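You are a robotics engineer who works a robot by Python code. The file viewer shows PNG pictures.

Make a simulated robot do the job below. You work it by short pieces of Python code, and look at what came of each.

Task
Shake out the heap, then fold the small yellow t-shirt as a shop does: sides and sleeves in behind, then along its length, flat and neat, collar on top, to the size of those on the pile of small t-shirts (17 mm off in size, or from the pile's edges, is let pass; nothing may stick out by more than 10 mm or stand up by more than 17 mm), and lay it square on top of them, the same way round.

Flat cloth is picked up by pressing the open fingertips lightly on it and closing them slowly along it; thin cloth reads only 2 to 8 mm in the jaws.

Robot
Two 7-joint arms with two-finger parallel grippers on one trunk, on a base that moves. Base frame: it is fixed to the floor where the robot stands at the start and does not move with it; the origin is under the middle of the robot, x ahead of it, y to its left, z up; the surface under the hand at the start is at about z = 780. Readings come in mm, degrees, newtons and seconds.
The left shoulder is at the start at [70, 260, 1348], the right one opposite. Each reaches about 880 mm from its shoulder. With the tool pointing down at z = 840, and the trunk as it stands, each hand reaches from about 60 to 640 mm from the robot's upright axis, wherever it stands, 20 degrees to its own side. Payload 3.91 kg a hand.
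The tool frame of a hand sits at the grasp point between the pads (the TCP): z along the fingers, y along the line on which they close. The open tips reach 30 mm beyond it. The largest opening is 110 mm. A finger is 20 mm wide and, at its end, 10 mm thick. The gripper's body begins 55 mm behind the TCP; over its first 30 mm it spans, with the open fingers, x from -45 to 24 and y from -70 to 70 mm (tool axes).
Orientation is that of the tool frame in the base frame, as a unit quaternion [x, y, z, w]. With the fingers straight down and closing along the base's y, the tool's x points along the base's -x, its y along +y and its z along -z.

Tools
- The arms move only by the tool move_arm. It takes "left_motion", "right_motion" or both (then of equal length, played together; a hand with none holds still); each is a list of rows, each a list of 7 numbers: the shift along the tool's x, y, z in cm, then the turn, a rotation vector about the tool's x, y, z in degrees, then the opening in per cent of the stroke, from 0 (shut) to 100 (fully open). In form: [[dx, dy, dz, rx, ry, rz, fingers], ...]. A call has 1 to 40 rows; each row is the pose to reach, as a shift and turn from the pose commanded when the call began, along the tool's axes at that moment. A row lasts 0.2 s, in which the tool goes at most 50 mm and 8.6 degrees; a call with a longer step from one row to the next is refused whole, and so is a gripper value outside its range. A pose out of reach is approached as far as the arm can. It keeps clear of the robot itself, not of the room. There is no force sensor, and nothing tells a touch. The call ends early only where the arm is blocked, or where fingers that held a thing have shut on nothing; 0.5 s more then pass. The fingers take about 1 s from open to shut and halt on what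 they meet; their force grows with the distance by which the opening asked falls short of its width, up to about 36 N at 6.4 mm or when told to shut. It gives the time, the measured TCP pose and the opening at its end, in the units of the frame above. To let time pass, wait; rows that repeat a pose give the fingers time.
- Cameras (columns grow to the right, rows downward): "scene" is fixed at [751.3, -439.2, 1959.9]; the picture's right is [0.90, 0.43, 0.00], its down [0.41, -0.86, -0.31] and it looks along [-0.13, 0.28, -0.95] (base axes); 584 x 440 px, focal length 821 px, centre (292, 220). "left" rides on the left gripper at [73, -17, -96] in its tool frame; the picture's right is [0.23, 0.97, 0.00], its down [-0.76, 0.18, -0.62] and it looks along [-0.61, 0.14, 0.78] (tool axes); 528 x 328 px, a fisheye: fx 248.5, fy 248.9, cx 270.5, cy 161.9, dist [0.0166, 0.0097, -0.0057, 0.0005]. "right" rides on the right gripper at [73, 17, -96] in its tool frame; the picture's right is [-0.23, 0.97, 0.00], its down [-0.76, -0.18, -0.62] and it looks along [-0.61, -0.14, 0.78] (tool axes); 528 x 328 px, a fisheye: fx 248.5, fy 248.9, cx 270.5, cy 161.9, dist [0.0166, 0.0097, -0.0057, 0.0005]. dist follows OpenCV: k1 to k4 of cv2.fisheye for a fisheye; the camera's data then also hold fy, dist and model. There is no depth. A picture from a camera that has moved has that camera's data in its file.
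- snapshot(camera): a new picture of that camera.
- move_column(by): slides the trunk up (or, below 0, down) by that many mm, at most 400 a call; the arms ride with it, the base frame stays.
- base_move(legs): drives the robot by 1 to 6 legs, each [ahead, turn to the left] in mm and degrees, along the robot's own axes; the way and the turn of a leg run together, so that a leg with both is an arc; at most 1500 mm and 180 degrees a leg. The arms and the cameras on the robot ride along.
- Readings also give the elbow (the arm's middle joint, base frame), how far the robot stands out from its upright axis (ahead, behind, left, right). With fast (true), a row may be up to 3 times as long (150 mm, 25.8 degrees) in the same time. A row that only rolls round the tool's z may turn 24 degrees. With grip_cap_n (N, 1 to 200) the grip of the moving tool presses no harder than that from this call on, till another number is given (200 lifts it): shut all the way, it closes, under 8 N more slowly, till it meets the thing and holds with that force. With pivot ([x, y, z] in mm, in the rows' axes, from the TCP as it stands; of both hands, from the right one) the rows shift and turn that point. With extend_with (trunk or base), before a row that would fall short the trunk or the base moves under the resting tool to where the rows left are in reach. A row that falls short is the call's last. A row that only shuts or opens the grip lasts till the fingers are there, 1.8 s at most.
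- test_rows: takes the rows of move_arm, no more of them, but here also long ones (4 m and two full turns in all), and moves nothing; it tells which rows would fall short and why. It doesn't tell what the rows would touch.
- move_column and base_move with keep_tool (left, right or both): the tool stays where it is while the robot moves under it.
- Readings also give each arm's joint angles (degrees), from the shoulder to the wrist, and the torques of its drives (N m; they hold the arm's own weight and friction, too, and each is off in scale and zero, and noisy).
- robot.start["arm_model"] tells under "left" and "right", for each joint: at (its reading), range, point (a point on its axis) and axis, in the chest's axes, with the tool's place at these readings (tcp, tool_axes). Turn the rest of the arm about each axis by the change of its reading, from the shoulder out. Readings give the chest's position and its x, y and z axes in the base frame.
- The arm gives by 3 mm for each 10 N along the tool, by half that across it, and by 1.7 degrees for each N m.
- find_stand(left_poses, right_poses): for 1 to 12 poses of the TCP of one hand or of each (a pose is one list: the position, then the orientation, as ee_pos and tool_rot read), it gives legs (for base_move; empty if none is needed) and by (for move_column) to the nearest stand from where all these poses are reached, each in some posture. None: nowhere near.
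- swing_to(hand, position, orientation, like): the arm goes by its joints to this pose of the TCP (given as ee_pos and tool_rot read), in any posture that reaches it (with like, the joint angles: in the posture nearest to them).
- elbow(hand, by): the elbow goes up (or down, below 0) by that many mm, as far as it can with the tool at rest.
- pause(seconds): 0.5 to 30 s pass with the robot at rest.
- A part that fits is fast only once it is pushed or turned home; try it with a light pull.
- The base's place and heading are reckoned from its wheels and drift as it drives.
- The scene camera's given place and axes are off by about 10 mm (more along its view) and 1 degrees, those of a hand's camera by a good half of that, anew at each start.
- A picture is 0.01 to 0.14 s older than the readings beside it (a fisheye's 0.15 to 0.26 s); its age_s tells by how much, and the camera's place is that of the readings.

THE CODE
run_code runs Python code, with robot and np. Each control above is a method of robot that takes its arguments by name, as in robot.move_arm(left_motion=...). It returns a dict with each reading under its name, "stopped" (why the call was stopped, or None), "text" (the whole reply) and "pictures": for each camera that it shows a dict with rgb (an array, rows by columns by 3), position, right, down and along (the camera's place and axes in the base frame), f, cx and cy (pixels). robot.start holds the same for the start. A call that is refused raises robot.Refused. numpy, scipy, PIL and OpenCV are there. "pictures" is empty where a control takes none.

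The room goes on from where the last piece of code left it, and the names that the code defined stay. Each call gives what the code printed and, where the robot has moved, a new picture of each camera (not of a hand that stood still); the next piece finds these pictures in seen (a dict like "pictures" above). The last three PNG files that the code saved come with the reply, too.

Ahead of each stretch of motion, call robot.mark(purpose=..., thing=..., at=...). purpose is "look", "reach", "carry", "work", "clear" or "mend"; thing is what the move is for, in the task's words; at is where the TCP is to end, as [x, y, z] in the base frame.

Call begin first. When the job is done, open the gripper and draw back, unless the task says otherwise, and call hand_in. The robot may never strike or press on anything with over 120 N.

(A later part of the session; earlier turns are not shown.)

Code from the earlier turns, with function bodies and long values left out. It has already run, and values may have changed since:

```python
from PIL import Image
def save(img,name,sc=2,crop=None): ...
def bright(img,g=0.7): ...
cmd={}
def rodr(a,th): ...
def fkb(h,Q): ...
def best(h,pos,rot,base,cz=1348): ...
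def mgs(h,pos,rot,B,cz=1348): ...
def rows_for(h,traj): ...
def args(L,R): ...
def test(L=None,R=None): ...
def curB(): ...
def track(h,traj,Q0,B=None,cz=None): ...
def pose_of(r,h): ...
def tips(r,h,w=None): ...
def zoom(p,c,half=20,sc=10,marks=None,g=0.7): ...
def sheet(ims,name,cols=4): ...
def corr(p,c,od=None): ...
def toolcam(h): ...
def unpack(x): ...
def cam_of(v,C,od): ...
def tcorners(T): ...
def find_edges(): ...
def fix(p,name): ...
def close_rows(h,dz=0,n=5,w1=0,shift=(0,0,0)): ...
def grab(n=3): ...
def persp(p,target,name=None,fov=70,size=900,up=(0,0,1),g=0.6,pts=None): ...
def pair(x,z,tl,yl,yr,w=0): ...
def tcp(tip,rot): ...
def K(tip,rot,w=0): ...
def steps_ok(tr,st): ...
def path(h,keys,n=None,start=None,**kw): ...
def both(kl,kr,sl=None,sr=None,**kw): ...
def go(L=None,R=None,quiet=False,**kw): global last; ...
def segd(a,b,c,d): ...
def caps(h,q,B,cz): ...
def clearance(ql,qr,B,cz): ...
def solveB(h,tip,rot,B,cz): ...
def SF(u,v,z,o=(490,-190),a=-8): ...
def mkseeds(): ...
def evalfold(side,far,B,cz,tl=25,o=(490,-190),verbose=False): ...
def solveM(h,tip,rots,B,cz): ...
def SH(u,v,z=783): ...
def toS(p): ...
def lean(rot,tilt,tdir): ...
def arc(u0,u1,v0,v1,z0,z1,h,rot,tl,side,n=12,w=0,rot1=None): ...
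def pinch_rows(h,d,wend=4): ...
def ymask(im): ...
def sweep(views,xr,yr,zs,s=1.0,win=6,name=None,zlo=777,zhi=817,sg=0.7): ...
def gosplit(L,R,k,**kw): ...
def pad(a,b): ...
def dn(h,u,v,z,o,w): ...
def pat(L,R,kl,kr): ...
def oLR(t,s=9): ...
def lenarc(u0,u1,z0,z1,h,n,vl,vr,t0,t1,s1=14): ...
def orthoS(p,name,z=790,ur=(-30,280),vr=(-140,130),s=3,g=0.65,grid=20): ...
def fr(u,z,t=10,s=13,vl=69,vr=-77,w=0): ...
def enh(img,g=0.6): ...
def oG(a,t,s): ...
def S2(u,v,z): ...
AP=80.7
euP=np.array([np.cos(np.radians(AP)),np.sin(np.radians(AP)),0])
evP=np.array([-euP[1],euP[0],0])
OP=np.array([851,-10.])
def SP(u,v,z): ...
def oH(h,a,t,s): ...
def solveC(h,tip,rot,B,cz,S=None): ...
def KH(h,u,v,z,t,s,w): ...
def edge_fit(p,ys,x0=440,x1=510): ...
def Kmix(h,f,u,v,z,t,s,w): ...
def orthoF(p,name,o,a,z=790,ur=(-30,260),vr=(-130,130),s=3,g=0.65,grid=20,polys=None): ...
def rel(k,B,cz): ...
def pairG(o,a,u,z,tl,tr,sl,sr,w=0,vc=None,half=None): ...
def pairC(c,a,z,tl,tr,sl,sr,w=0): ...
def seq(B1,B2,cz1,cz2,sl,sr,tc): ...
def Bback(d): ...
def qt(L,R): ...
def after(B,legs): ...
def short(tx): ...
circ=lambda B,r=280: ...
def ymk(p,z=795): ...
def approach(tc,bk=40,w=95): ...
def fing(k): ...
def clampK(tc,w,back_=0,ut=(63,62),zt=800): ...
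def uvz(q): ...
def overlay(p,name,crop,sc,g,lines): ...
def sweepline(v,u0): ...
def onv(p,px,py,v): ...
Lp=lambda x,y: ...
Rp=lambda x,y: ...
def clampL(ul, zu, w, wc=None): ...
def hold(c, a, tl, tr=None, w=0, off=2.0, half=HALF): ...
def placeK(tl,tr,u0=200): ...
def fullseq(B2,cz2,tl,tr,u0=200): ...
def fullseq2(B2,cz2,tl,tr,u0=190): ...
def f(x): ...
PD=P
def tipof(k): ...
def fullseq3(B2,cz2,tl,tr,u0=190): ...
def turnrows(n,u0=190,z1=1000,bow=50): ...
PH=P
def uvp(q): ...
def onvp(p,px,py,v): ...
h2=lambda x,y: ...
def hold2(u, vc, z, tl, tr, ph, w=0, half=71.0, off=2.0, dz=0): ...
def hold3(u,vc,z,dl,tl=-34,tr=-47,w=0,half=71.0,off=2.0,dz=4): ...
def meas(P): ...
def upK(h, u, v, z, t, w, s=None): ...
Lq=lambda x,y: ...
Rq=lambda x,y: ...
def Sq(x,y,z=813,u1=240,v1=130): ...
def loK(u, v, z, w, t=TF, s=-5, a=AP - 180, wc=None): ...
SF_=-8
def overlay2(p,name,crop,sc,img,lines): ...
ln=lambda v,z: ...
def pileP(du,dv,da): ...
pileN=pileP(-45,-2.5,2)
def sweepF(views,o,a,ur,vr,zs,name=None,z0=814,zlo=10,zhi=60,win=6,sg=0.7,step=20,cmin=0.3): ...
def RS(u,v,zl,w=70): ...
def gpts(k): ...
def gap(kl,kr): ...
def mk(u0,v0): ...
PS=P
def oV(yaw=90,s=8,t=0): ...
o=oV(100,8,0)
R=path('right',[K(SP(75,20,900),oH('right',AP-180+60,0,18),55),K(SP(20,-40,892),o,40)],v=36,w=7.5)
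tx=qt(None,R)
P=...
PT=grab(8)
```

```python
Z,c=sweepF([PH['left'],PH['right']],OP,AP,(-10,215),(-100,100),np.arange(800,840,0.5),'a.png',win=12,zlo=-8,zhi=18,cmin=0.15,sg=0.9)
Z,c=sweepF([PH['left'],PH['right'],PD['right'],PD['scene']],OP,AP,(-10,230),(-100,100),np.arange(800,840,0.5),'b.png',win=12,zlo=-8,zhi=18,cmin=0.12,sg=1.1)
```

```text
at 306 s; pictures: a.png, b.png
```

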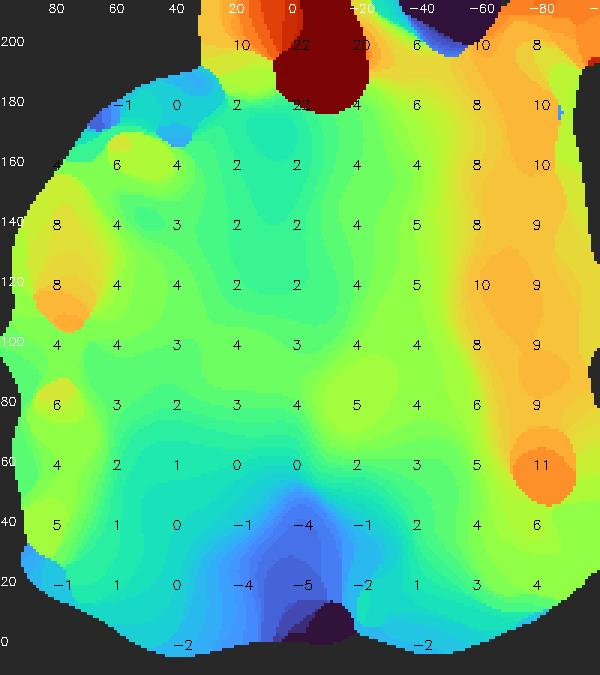

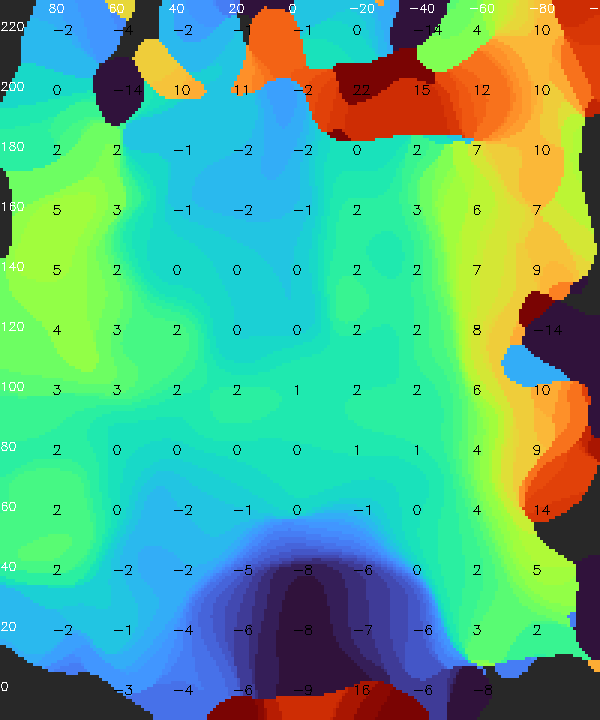

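```python
o=oV(78,8,0)
R=path('right',[K(SP(15,-43,868),o,32)],v=30,w=7.5)+[K(SP(14,-43,852),o,30),K(SP(14,-43,842),o,30),K(SP(14,-43,839.5),o,30)]
R+=[K(SP(14,-43,839.5),o,w) for w in (24,18,13,0,0,0)]
o2=oV(94,8,0)
pull=[K(SP(13,-45,850),oV(79,8),0),K(SP(8,-55,856),oV(84,8),0),K(SP(0,-68,856),oV(90,8),0),K(SP(-6,-78,854),o2,0),K(SP(-8,-81,853),o2,0)]
tx=qt(None,R+pull); print(tx)
if 'fall short' not in tx:
    r=go(None,R); P=grab(4)
    save(enh(P['right']['rgb'],0.55),'a.png',2)
    save(enh(P['left']['rgb'],0.55),'b.png',4,(200,40,420,220))
```

```text
every row is in reach
t 314.9 stopped None base [363.3, 46.4, -16.4] chest [364.6, 47.5, 1295.8]
left [950.7, 133.0, 858.0] err [-0.4  0.1 -0.1] 0.3 w 8.2 j [63.3, 49.0, -107.0, 80.0, -8.3, 31.2, -42.3] elb [807.0, 466.0, 1166.0]
right [894.7, -6.2, 868.6] err [ 0.5  0.8 -0.6] 0.2 w 4.5 j [76.7, -14.4, -105.9, 53.4, -64.6, -0.6, 73.7] elb [726.0, -202.0, 1205.0]
at 315 s; pictures: scene, right, a.png, b.png
```

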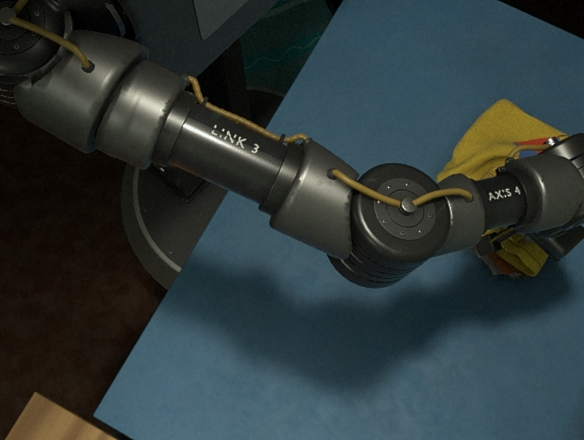

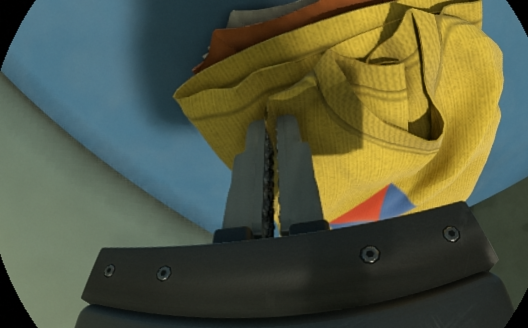

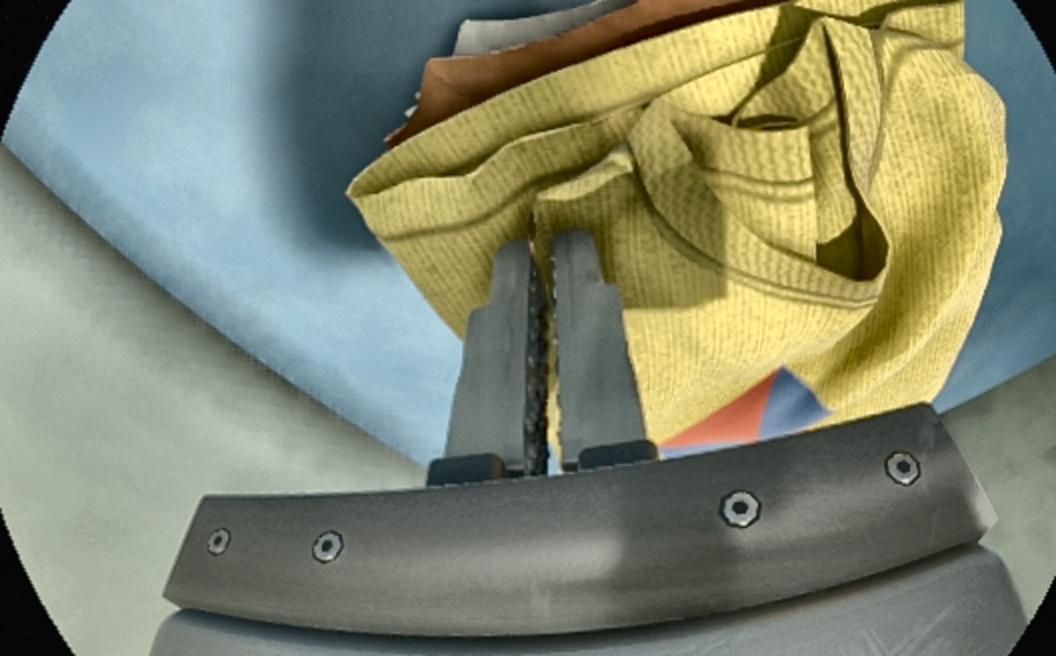

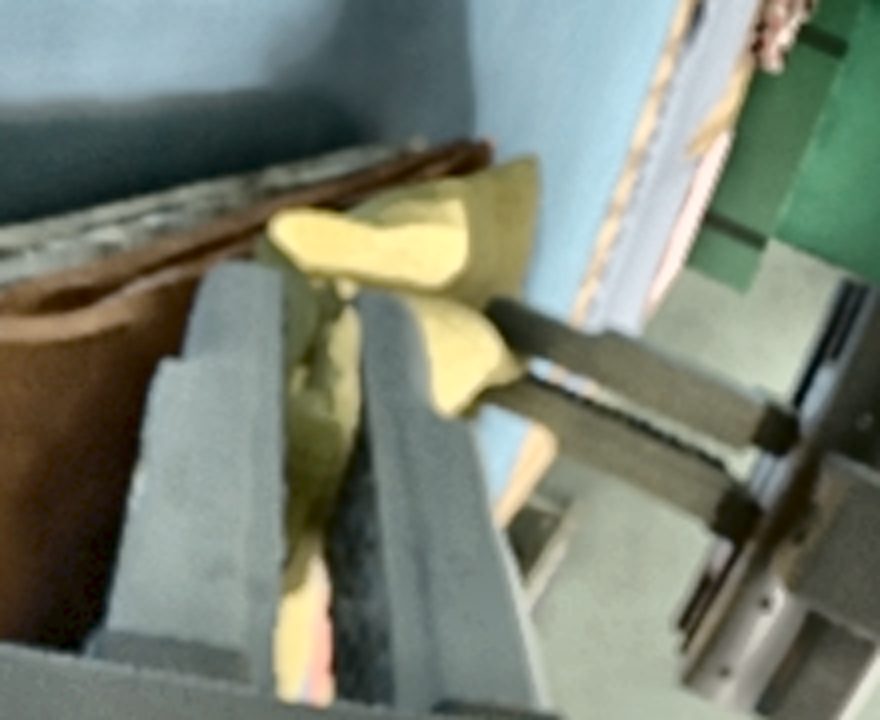

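```python
robot.mark(purpose='mend',thing='far shoulder of the yellow t-shirt: draw it back to the edge',at=[float(x) for x in np.round(pull[-1][0])])
r=go(None,pull); P=grab(4)
orthoF(P['scene'],'a.png',OP,AP,z=845,ur=(-100,240),g=0.6,polys=[pileN])
orthoF(P['right'],'b.png',OP,AP,z=845,ur=(-70,200),g=0.6,polys=[pileN])
save(np.vstack([enh(P['left']['rgb'],0.55),enh(P['right']['rgb'],0.55)]),'c.png',2)
print(uvp(P['right']['position']))
```

```text
t 316.3 stopped None base [363.3, 46.4, -16.4] chest [364.6, 47.5, 1295.8]
left [950.6, 131.8, 858.2] err [-0.5 -1.1  0.1] 0.4 w 8.4 j [63.2, 49.0, -106.9, 80.0, -8.1, 31.1, -42.2] elb [807.0, 466.0, 1166.0]
right [929.9, -34.2, 881.9] err [ 0.6  0.9 -0.8] 0.4 w 4.5 j [79.7, -17.9, -113.1, 39.4, -63.3, 14.1, 50.9] elb [728.0, -181.0, 1221.0]
[-95.7 -74.1 959.6]
at 316 s; pictures: scene, right, a.png, b.png, c.png
```

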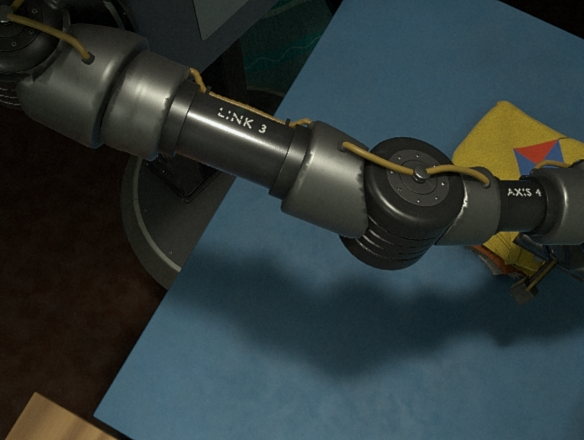

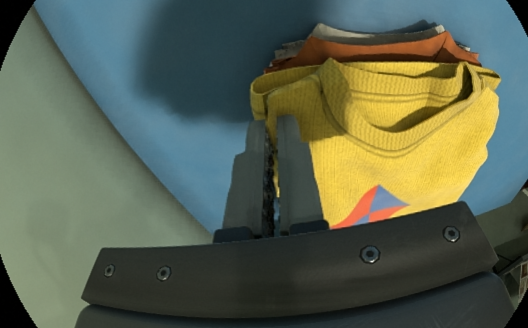

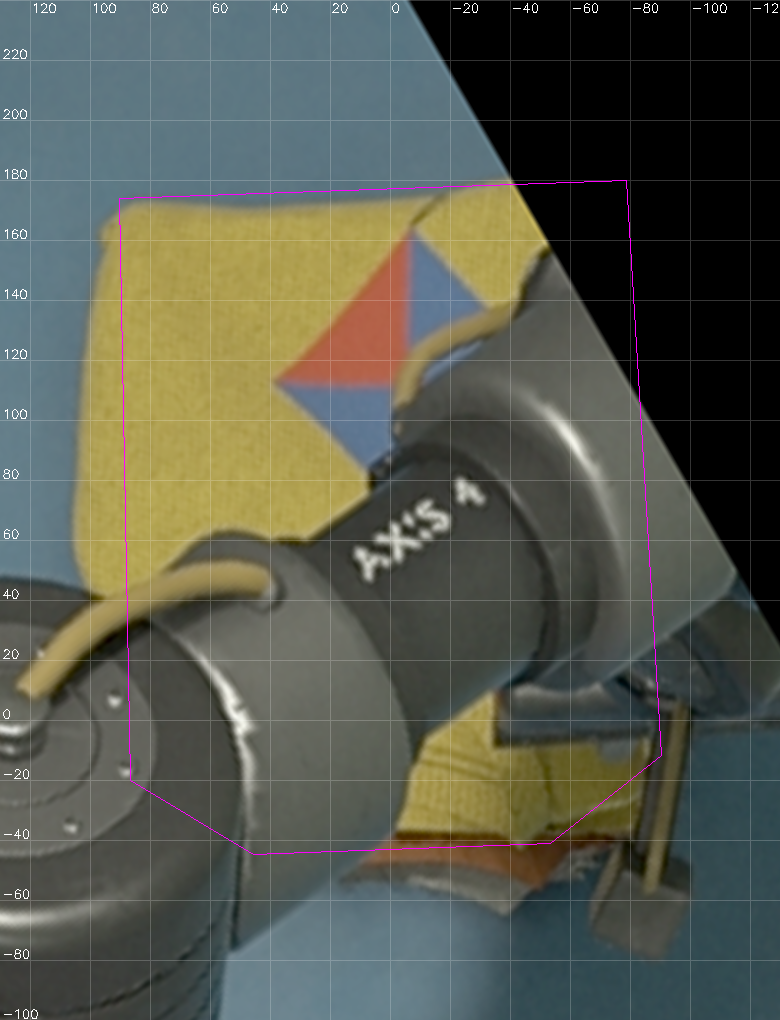

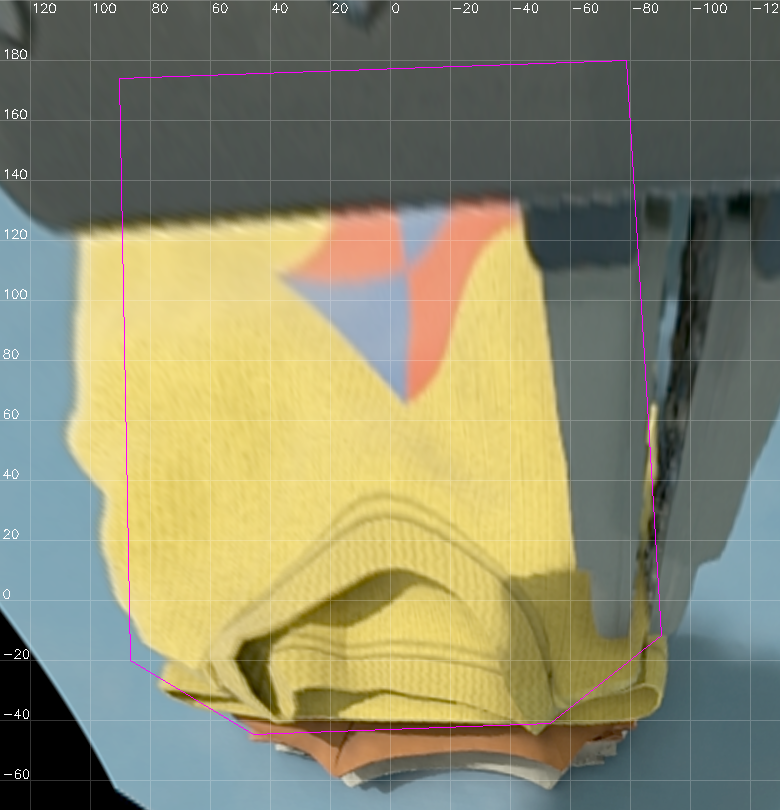

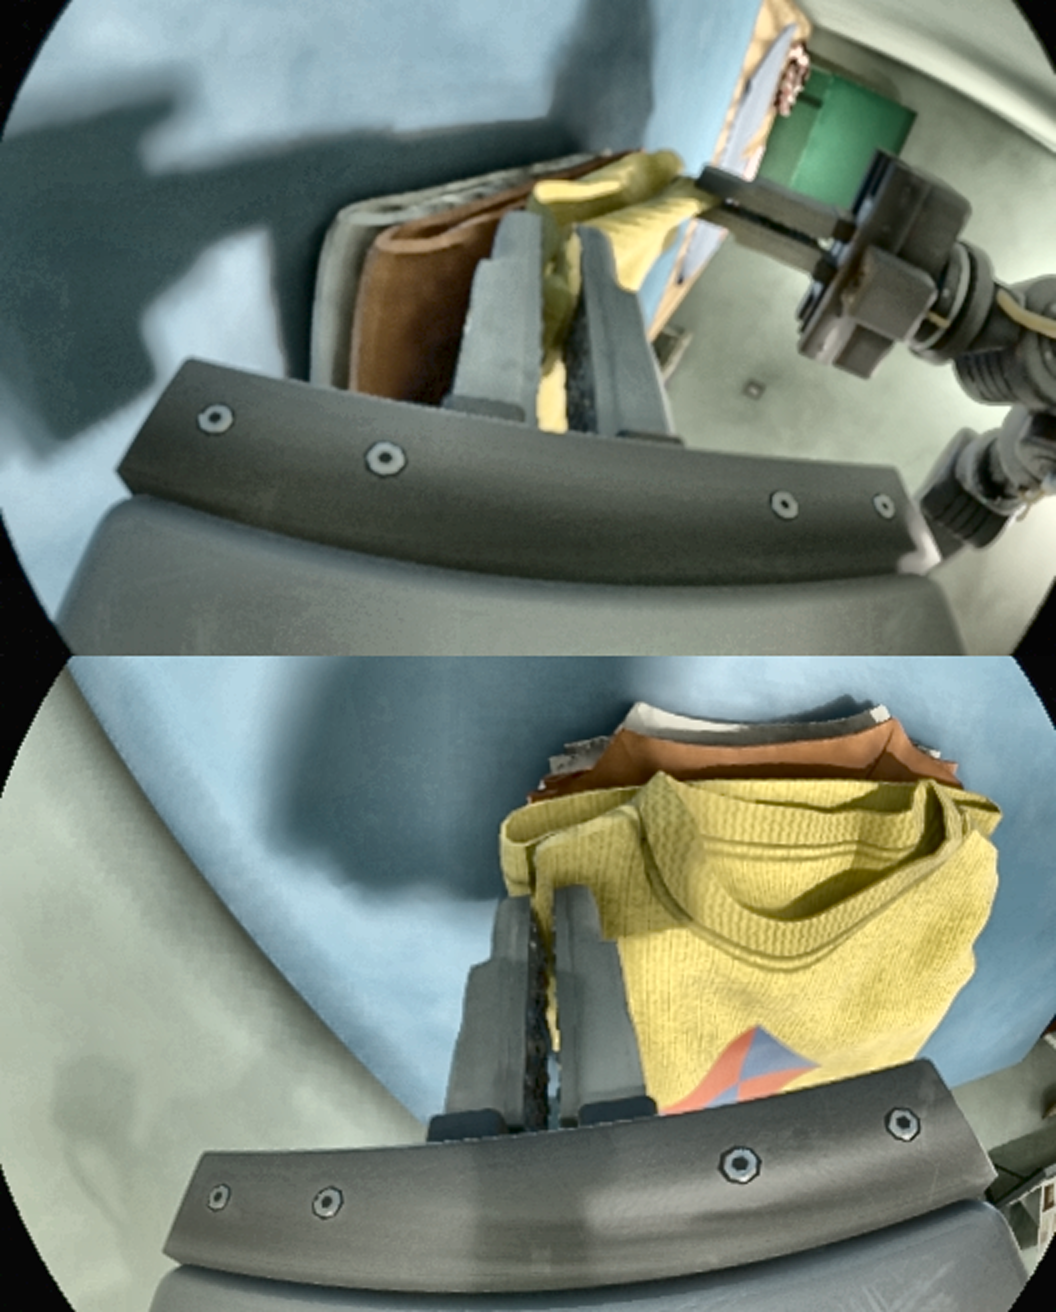

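```python
R=[K(SP(-6,-85,854),o2,0),K(SP(-5,-91,855),oV(95,8),0),K(SP(-5,-95,855),oV(96,8),0),K(SP(-5,-96,855),oV(96,8),0)]
L=[loK(134.5,v,z,10,58,SF_+3.5,wc=0) for v,z in ((-79,837),(-81,836),(-82.5,835),(-83,835))]
tx=qt(L,R); print(tx)
if 'fall short' not in tx:
    r=go(L,R); P=grab(4)
    orthoF(P['scene'],'a.png',OP,AP,z=845,ur=(-100,240),g=0.6,polys=[pileN])
    orthoF(P['right'],'b.png',OP,AP,z=845,ur=(-70,200),g=0.6,polys=[pileN])
    save(np.vstack([enh(P['left']['rgb'],0.55),enh(P['right']['rgb'],0.55)]),'c.png',2)
    print(uvp(P['right']['position']))
```

```text
every row is in reach
t 317.5 stopped None base [363.3, 46.4, -16.4] chest [364.6, 47.6, 1295.9]
left [955.7, 131.0, 855.4] err [-0.3 -1.1  0.3] 0.5 w 8.4 j [63.0, 48.2, -106.7, 78.3, -8.2, 32.0, -42.2] elb [809.0, 461.0, 1163.0]
right [945.0, -33.5, 884.3] err [ 0.3  1.1 -0.4] 0.3 w 4.5 j [79.2, -23.5, -120.4, 27.2, -62.4, 23.7, 45.8] elb [722.0, -146.0, 1218.0]
[-92.7 -91.5 962.1]
at 319 s; pictures: scene, right, left, a.png, b.png, c.png
```

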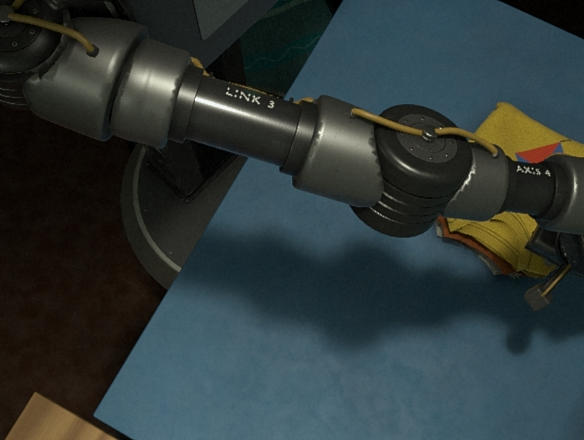

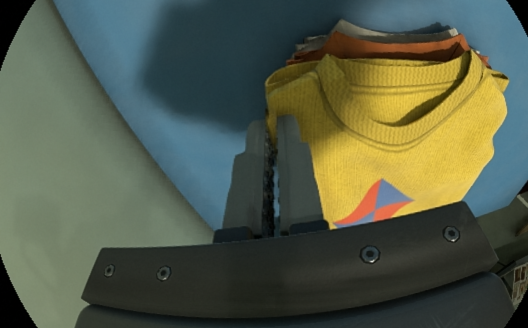

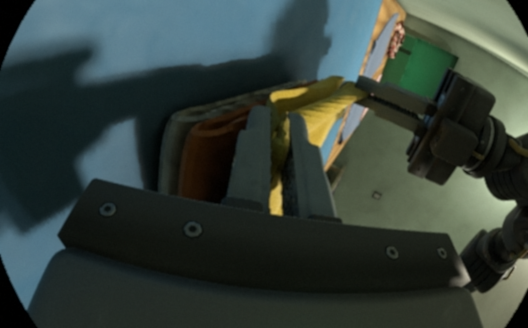

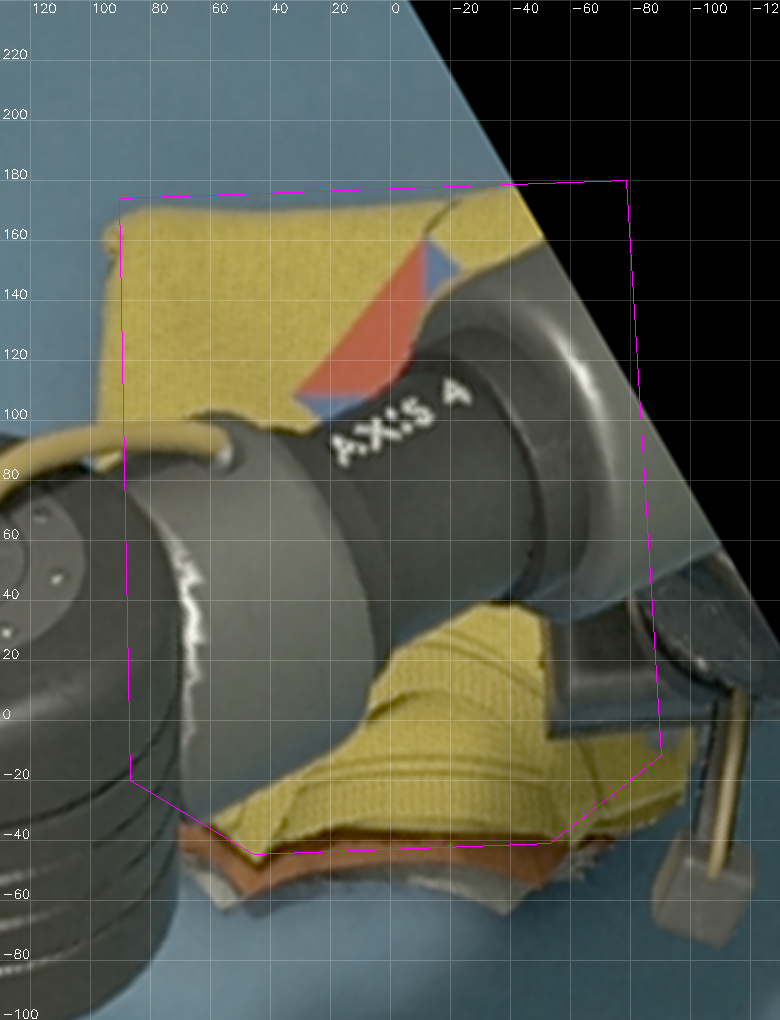

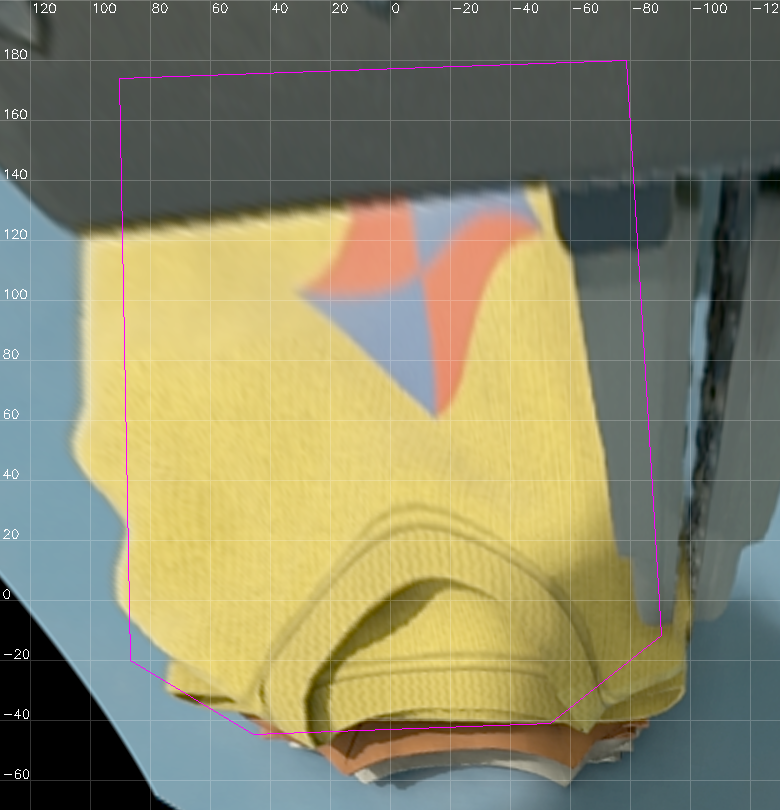

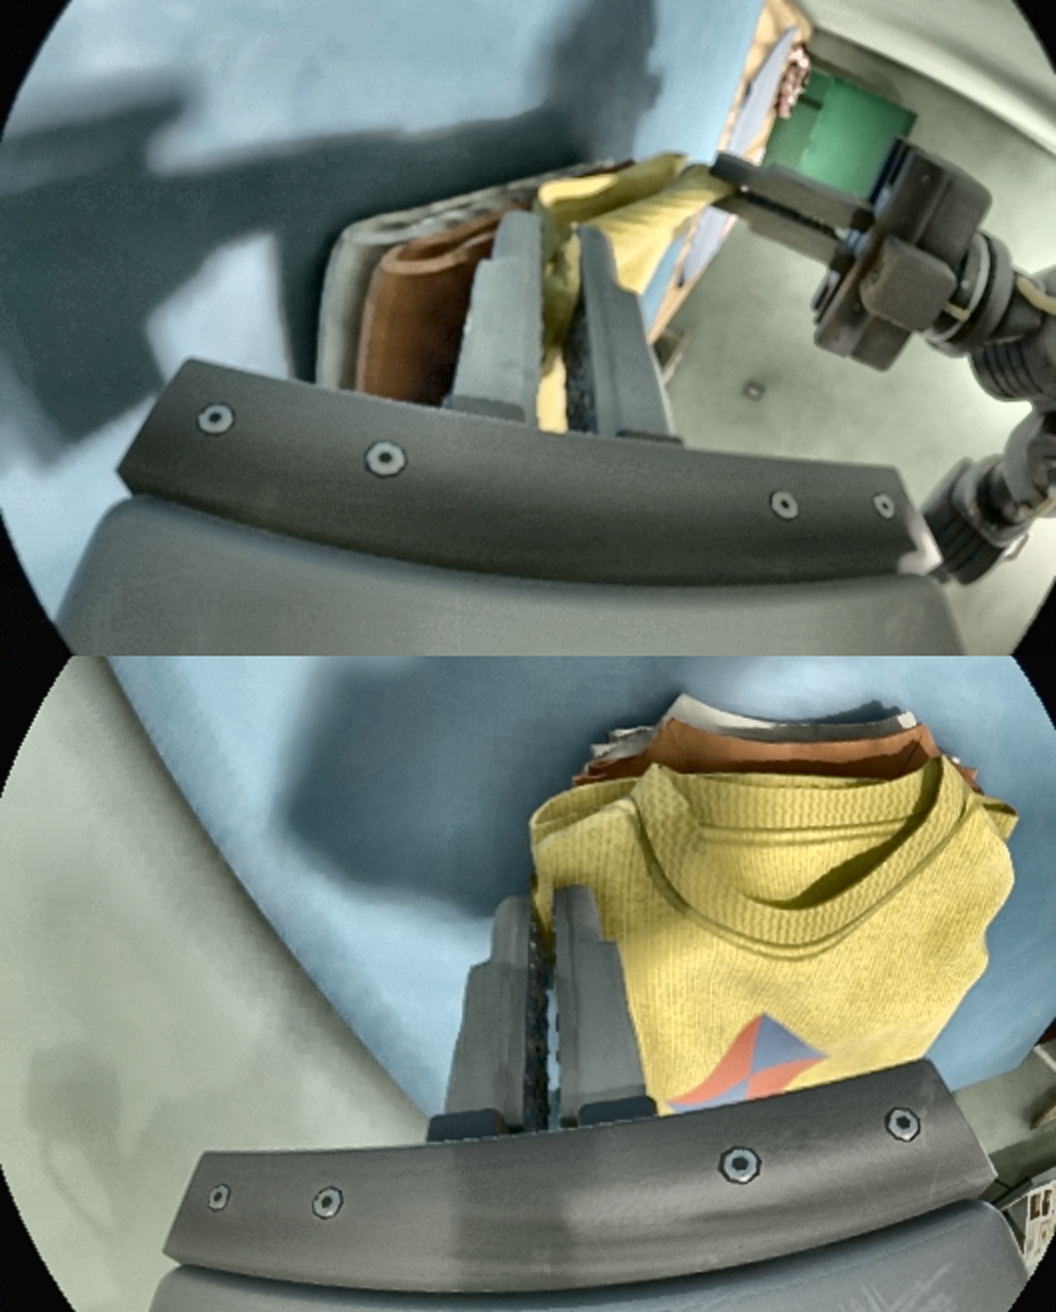

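```python
R=[K(SP(-5,-91,853),oV(95,8),0),K(SP(-5,-85,850),oV(93,8),0),K(SP(-5,-82,847),oV(92,8),0),K(SP(-5,-82,846),oV(92,8),0)]
L=[loK(134.5,v,z,10,58,SF_+3.5,wc=0) for v,z in ((-82.5,835),(-81.5,835),(-81,835),(-81,835))]
tx=qt(L,R); print(tx)
if 'fall short' not in tx:
    r=go(L,R); P=grab(4)
    orthoF(P['scene'],'a.png',OP,AP,z=845,ur=(-100,240),g=0.6,polys=[pileN])
    orthoF(P['right'],'b.png',OP,AP,z=845,ur=(-70,200),g=0.6,polys=[pileN])
    save(np.vstack([enh(P['left']['rgb'],0.55),enh(P['right']['rgb'],0.55)]),'c.png',2)
    print(uvp(P['right']['position']))
```

```text
every row is in reach
t 322.5 stopped None base [363.3, 46.4, -16.4] chest [364.7, 47.4, 1295.8]
left [953.8, 132.3, 854.8] err [-0.2 -0.1 -0.3] 0.3 w 8.4 j [62.9, 48.4, -106.8, 78.7, -8.2, 31.8, -42.3] elb [808.0, 463.0, 1164.0]
right [931.2, -31.4, 875.6] err [ 0.6  0.9 -0.1] 0.2 w 4.5 j [78.5, -18.7, -112.4, 37.1, -63.5, 12.9, 51.6] elb [726.0, -175.0, 1215.0]
[-92.1 -71.2 953.5]
at 323 s; pictures: scene, right, a.png, b.png, c.png
```

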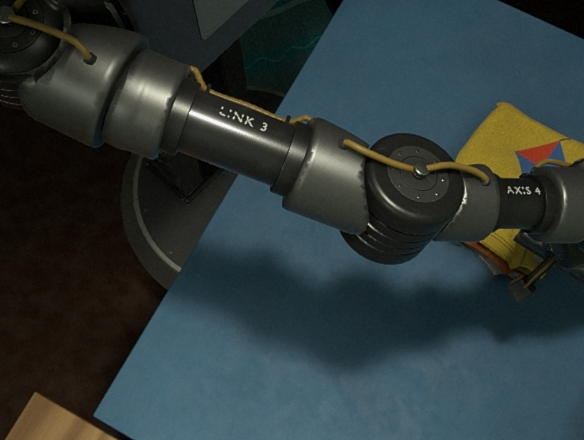

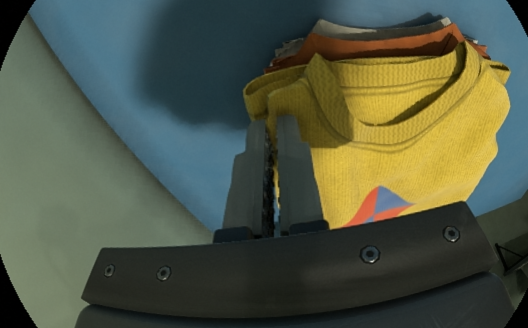

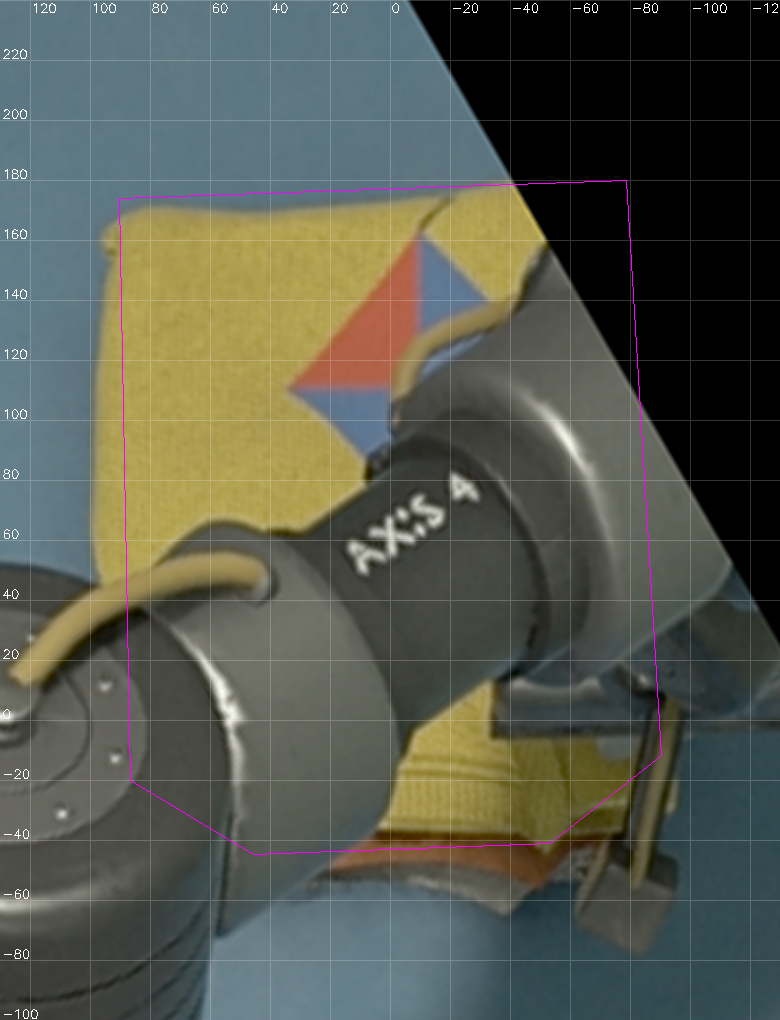

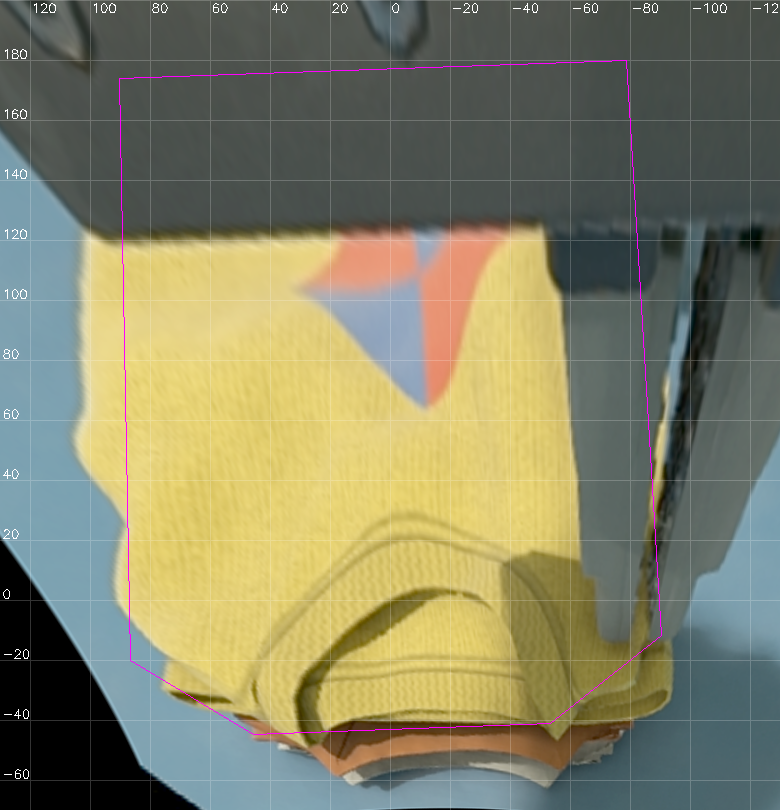

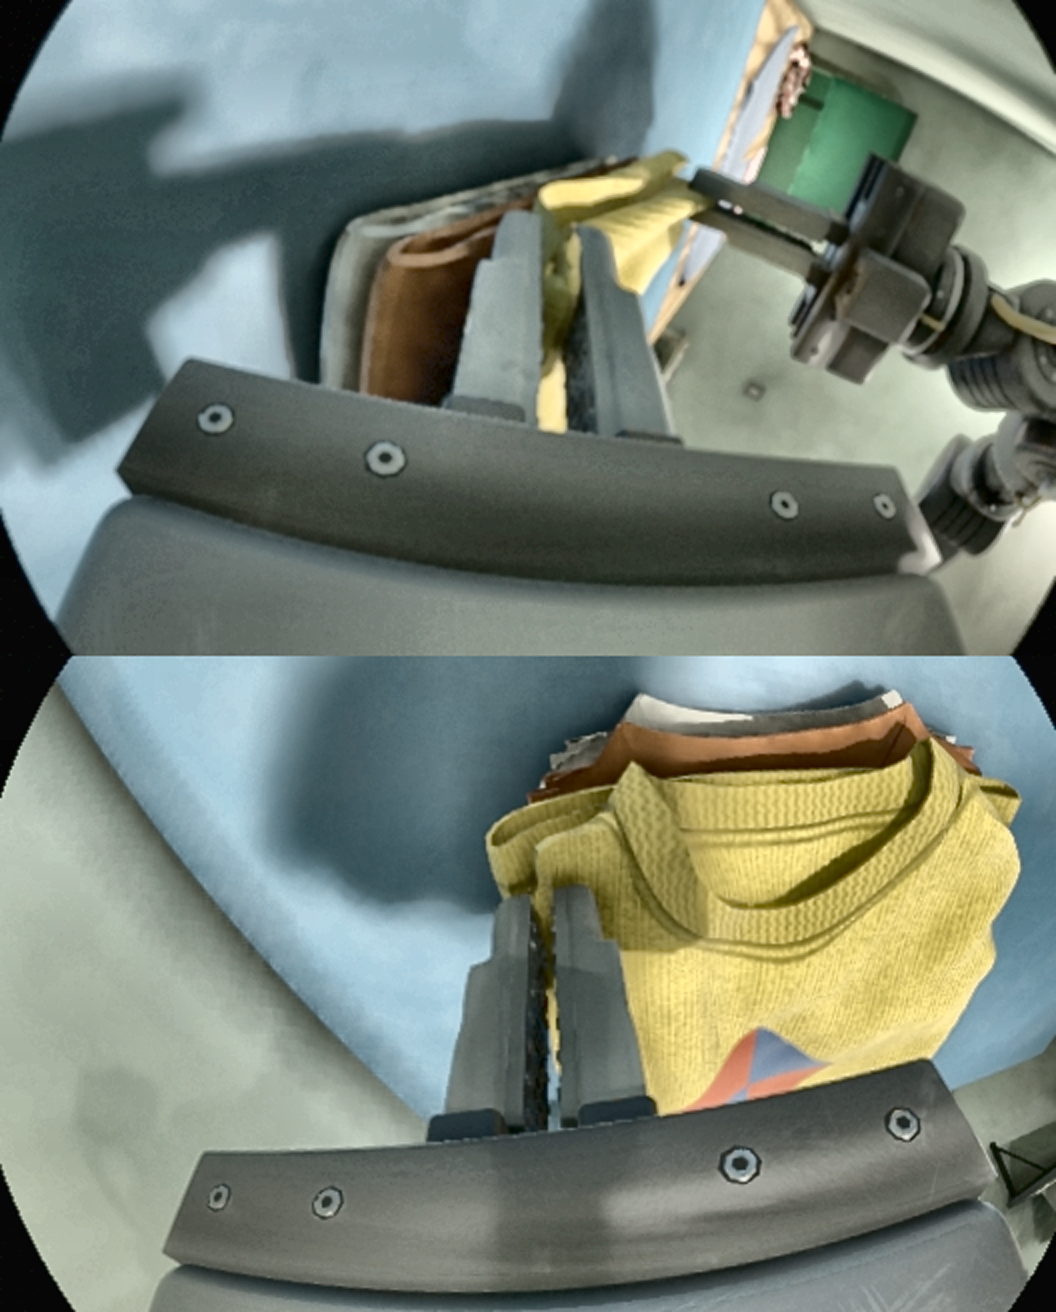

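```python
s_=SF_+3.5
L=[loK(134.5,-79,835,10,58,s_,wc=0),loK(134.5,-77,834.5,10,58,s_,wc=0),loK(134.5,-77,834.5,20,58,s_),loK(134.5,-77,834.5,32,58,s_),loK(136,-77,834.5,38,58,s_),loK(146,-77,834.5,38,58,s_),loK(160,-77,835,38,58,s_),loK(175,-77,836,38,58,s_),loK(190,-76,842,38,56,s_),loK(198,-72,860,40,52,s_)]
R=[cmd['right']]*7+[K(SP(-5,-82,847),oV(92,8),15),K(SP(-5,-82,849),oV(92,8),18),K(SP(-5,-82,860),oV(92,8),18)]
# on to where both hands will pat, closing across the shirt
oLp=oH('left',AP+2-180+90,0,12); oRp=oH('right',AP+2-180+90,0,10)
print(np.round(oLp.apply([1,0,0])@np.array([euP,evP]).T,2),np.round(oRp.apply([1,0,0])@np.array([euP,evP]).T,2))
mL=K(SP(180,-50,905),oH('left',AP-180+30,30,2),60); eL=K(SP(150,4,925),oLp,105)
mR=K(SP(-5,-70,900),oV(92,9),40); eR=K(SP(-10,0,925),oRp,105)
L2,R2=both([mL,eL],[mR,eR],sl=L[-1],sr=R[-1]); L+=L2; R+=R2
tx=qt(L,R); print(tx,len(L),steps_ok(L,cmd['left']),steps_ok(R,cmd['right']))
print([int(gap(a,b)) for a,b in zip(L,R)]); print('camera x',max(int((k[0]+k[1].apply([95,-10,-110]))[0]) for k in L),'body x',max(int(gpts(k)[:,0].max()) for k in L))
print('lowest tip',[int(min((q[0]+q[1].apply([sx*10,sy*(q[2]/2+10),30]))[2] for sx in (1,-1) for sy in (1,-1))) for q in L])
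print([tuple(uvp(q[0]+q[1].apply([0,-q[2]/2,30])).astype(int)) for q in L[8:16]])
```

```text
[0.98 0.03] [-0.98 -0.03]
every row is in reach 27 True True
[118, 118, 111, 105, 101, 109, 121, 134, 145, 146, 145, 141, 138, 135, 130, 120, 114, 110, 106, 103, 101, 99, 99, 99, 100, 103, 104]
camera x 1058 body x 993
lowest tip [830, 829, 825, 825, 825, 825, 826, 827, 833, 851, 854, 861, 868, 874, 880, 884, 887, 891, 894, 898, 902, 906, 910, 914, 917, 921, 922]
[(np.int64(190), np.int64(-76), np.int64(842)), (np.int64(198), np.int64(-72), np.int64(860)), (np.int64(198), np.int64(-69), np.int64(862)), (np.int64(199), np.int64(-64), np.int64(868)), (np.int64(200), np.int64(-57), np.int64(875)), (np.int64(201), np.int64(-51), np.int64(881)), (np.int64(202), np.int64(-44), np.int64(886)), (np.int64(202), np.int64(-36), np.int64(890))]
at 323 s; pictures: scene
```

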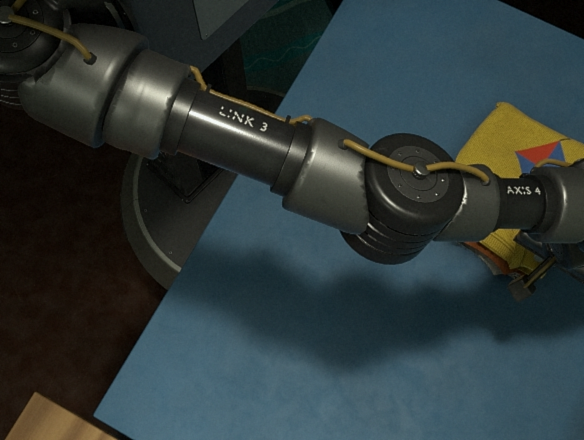

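```python
L=[loK(134.5,-79,836,10,58,s_,wc=0),loK(134.5,-77,836,10,58,s_,wc=0)]+[loK(134.5,-77,836,w,58,s_) for w in (16,23,30,37)]+[loK(138,-77,836,38,58,s_),loK(148,-77,836,38,58,s_),loK(161,-77,836,38,58,s_),loK(176,-77,837,38,58,s_),loK(190,-76,843,38,56,s_),loK(198,-72,860,40,52,s_)]
R=[cmd['right']]*8+[K(SP(-5,-82,846.5),oV(92,8),15),K(SP(-5,-82,847.5),oV(92,8),18),K(SP(-5,-82,851),oV(92,8),18),K(SP(-5,-82,864),oV(92,8),18)]
L2,R2=both([mL,eL],[mR,eR],sl=L[-1],sr=R[-1]); L+=L2; R+=R2
tx=qt(L,R); print(tx,len(L))
def look(P,o=OP,a=AP,poly=None,ur=(-80,220)):
    poly=poly or pileN
    orthoF(P['scene'],'a.png',o,a,z=845,ur=ur,g=0.6,polys=[poly])
    A_=orthoF(P['left'],None,o,a,z=845,ur=ur,g=0.6,polys=[poly],s=2.2); B_=orthoF(P['right'],None,o,a,z=845,ur=ur,g=0.6,polys=[poly],s=2.2)
    Image.fromarray(np.hstack([A_,B_])).save('b.png')
    save(np.vstack([enh(P['left']['rgb'],0.55),enh(P['right']['rgb'],0.55)]),'c.png',2)
    print('cams',uvp(P['left']['position']),uvp(P['right']['position']))
if 'fall short' not in tx:
    robot.mark(purpose='clear',thing='yellow t-shirt on the pile',at=[float(x) for x in np.round(L[-1][0])])
    r=go(L,R); P=grab(6); look(P)
```

```text
every row is in reach 29
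t 329.5 stopped None base [363.3, 46.4, -16.4] chest [364.5, 47.4, 1295.5]
left [872.2, 145.2, 954.0] err [ 0.1  0.3 -0.3] 0.2 w 106.0 j [89.3, 43.2, -107.3, 115.5, -62.4, -5.9, 78.9] elb [855.0, 422.0, 1283.0]
right [848.7, -24.3, 953.8] err [-0.   0.7 -0.7] 0.1 w 105.5 j [84.6, -3.8, -98.6, 80.5, -71.2, -1.4, 75.0] elb [732.0, -274.0, 1256.0]
cams [ 241.5   25.4 1030.6] [-101.1   11.2 1028.8]
at 330 s; pictures: scene, right, left, a.png, b.png, c.png
```

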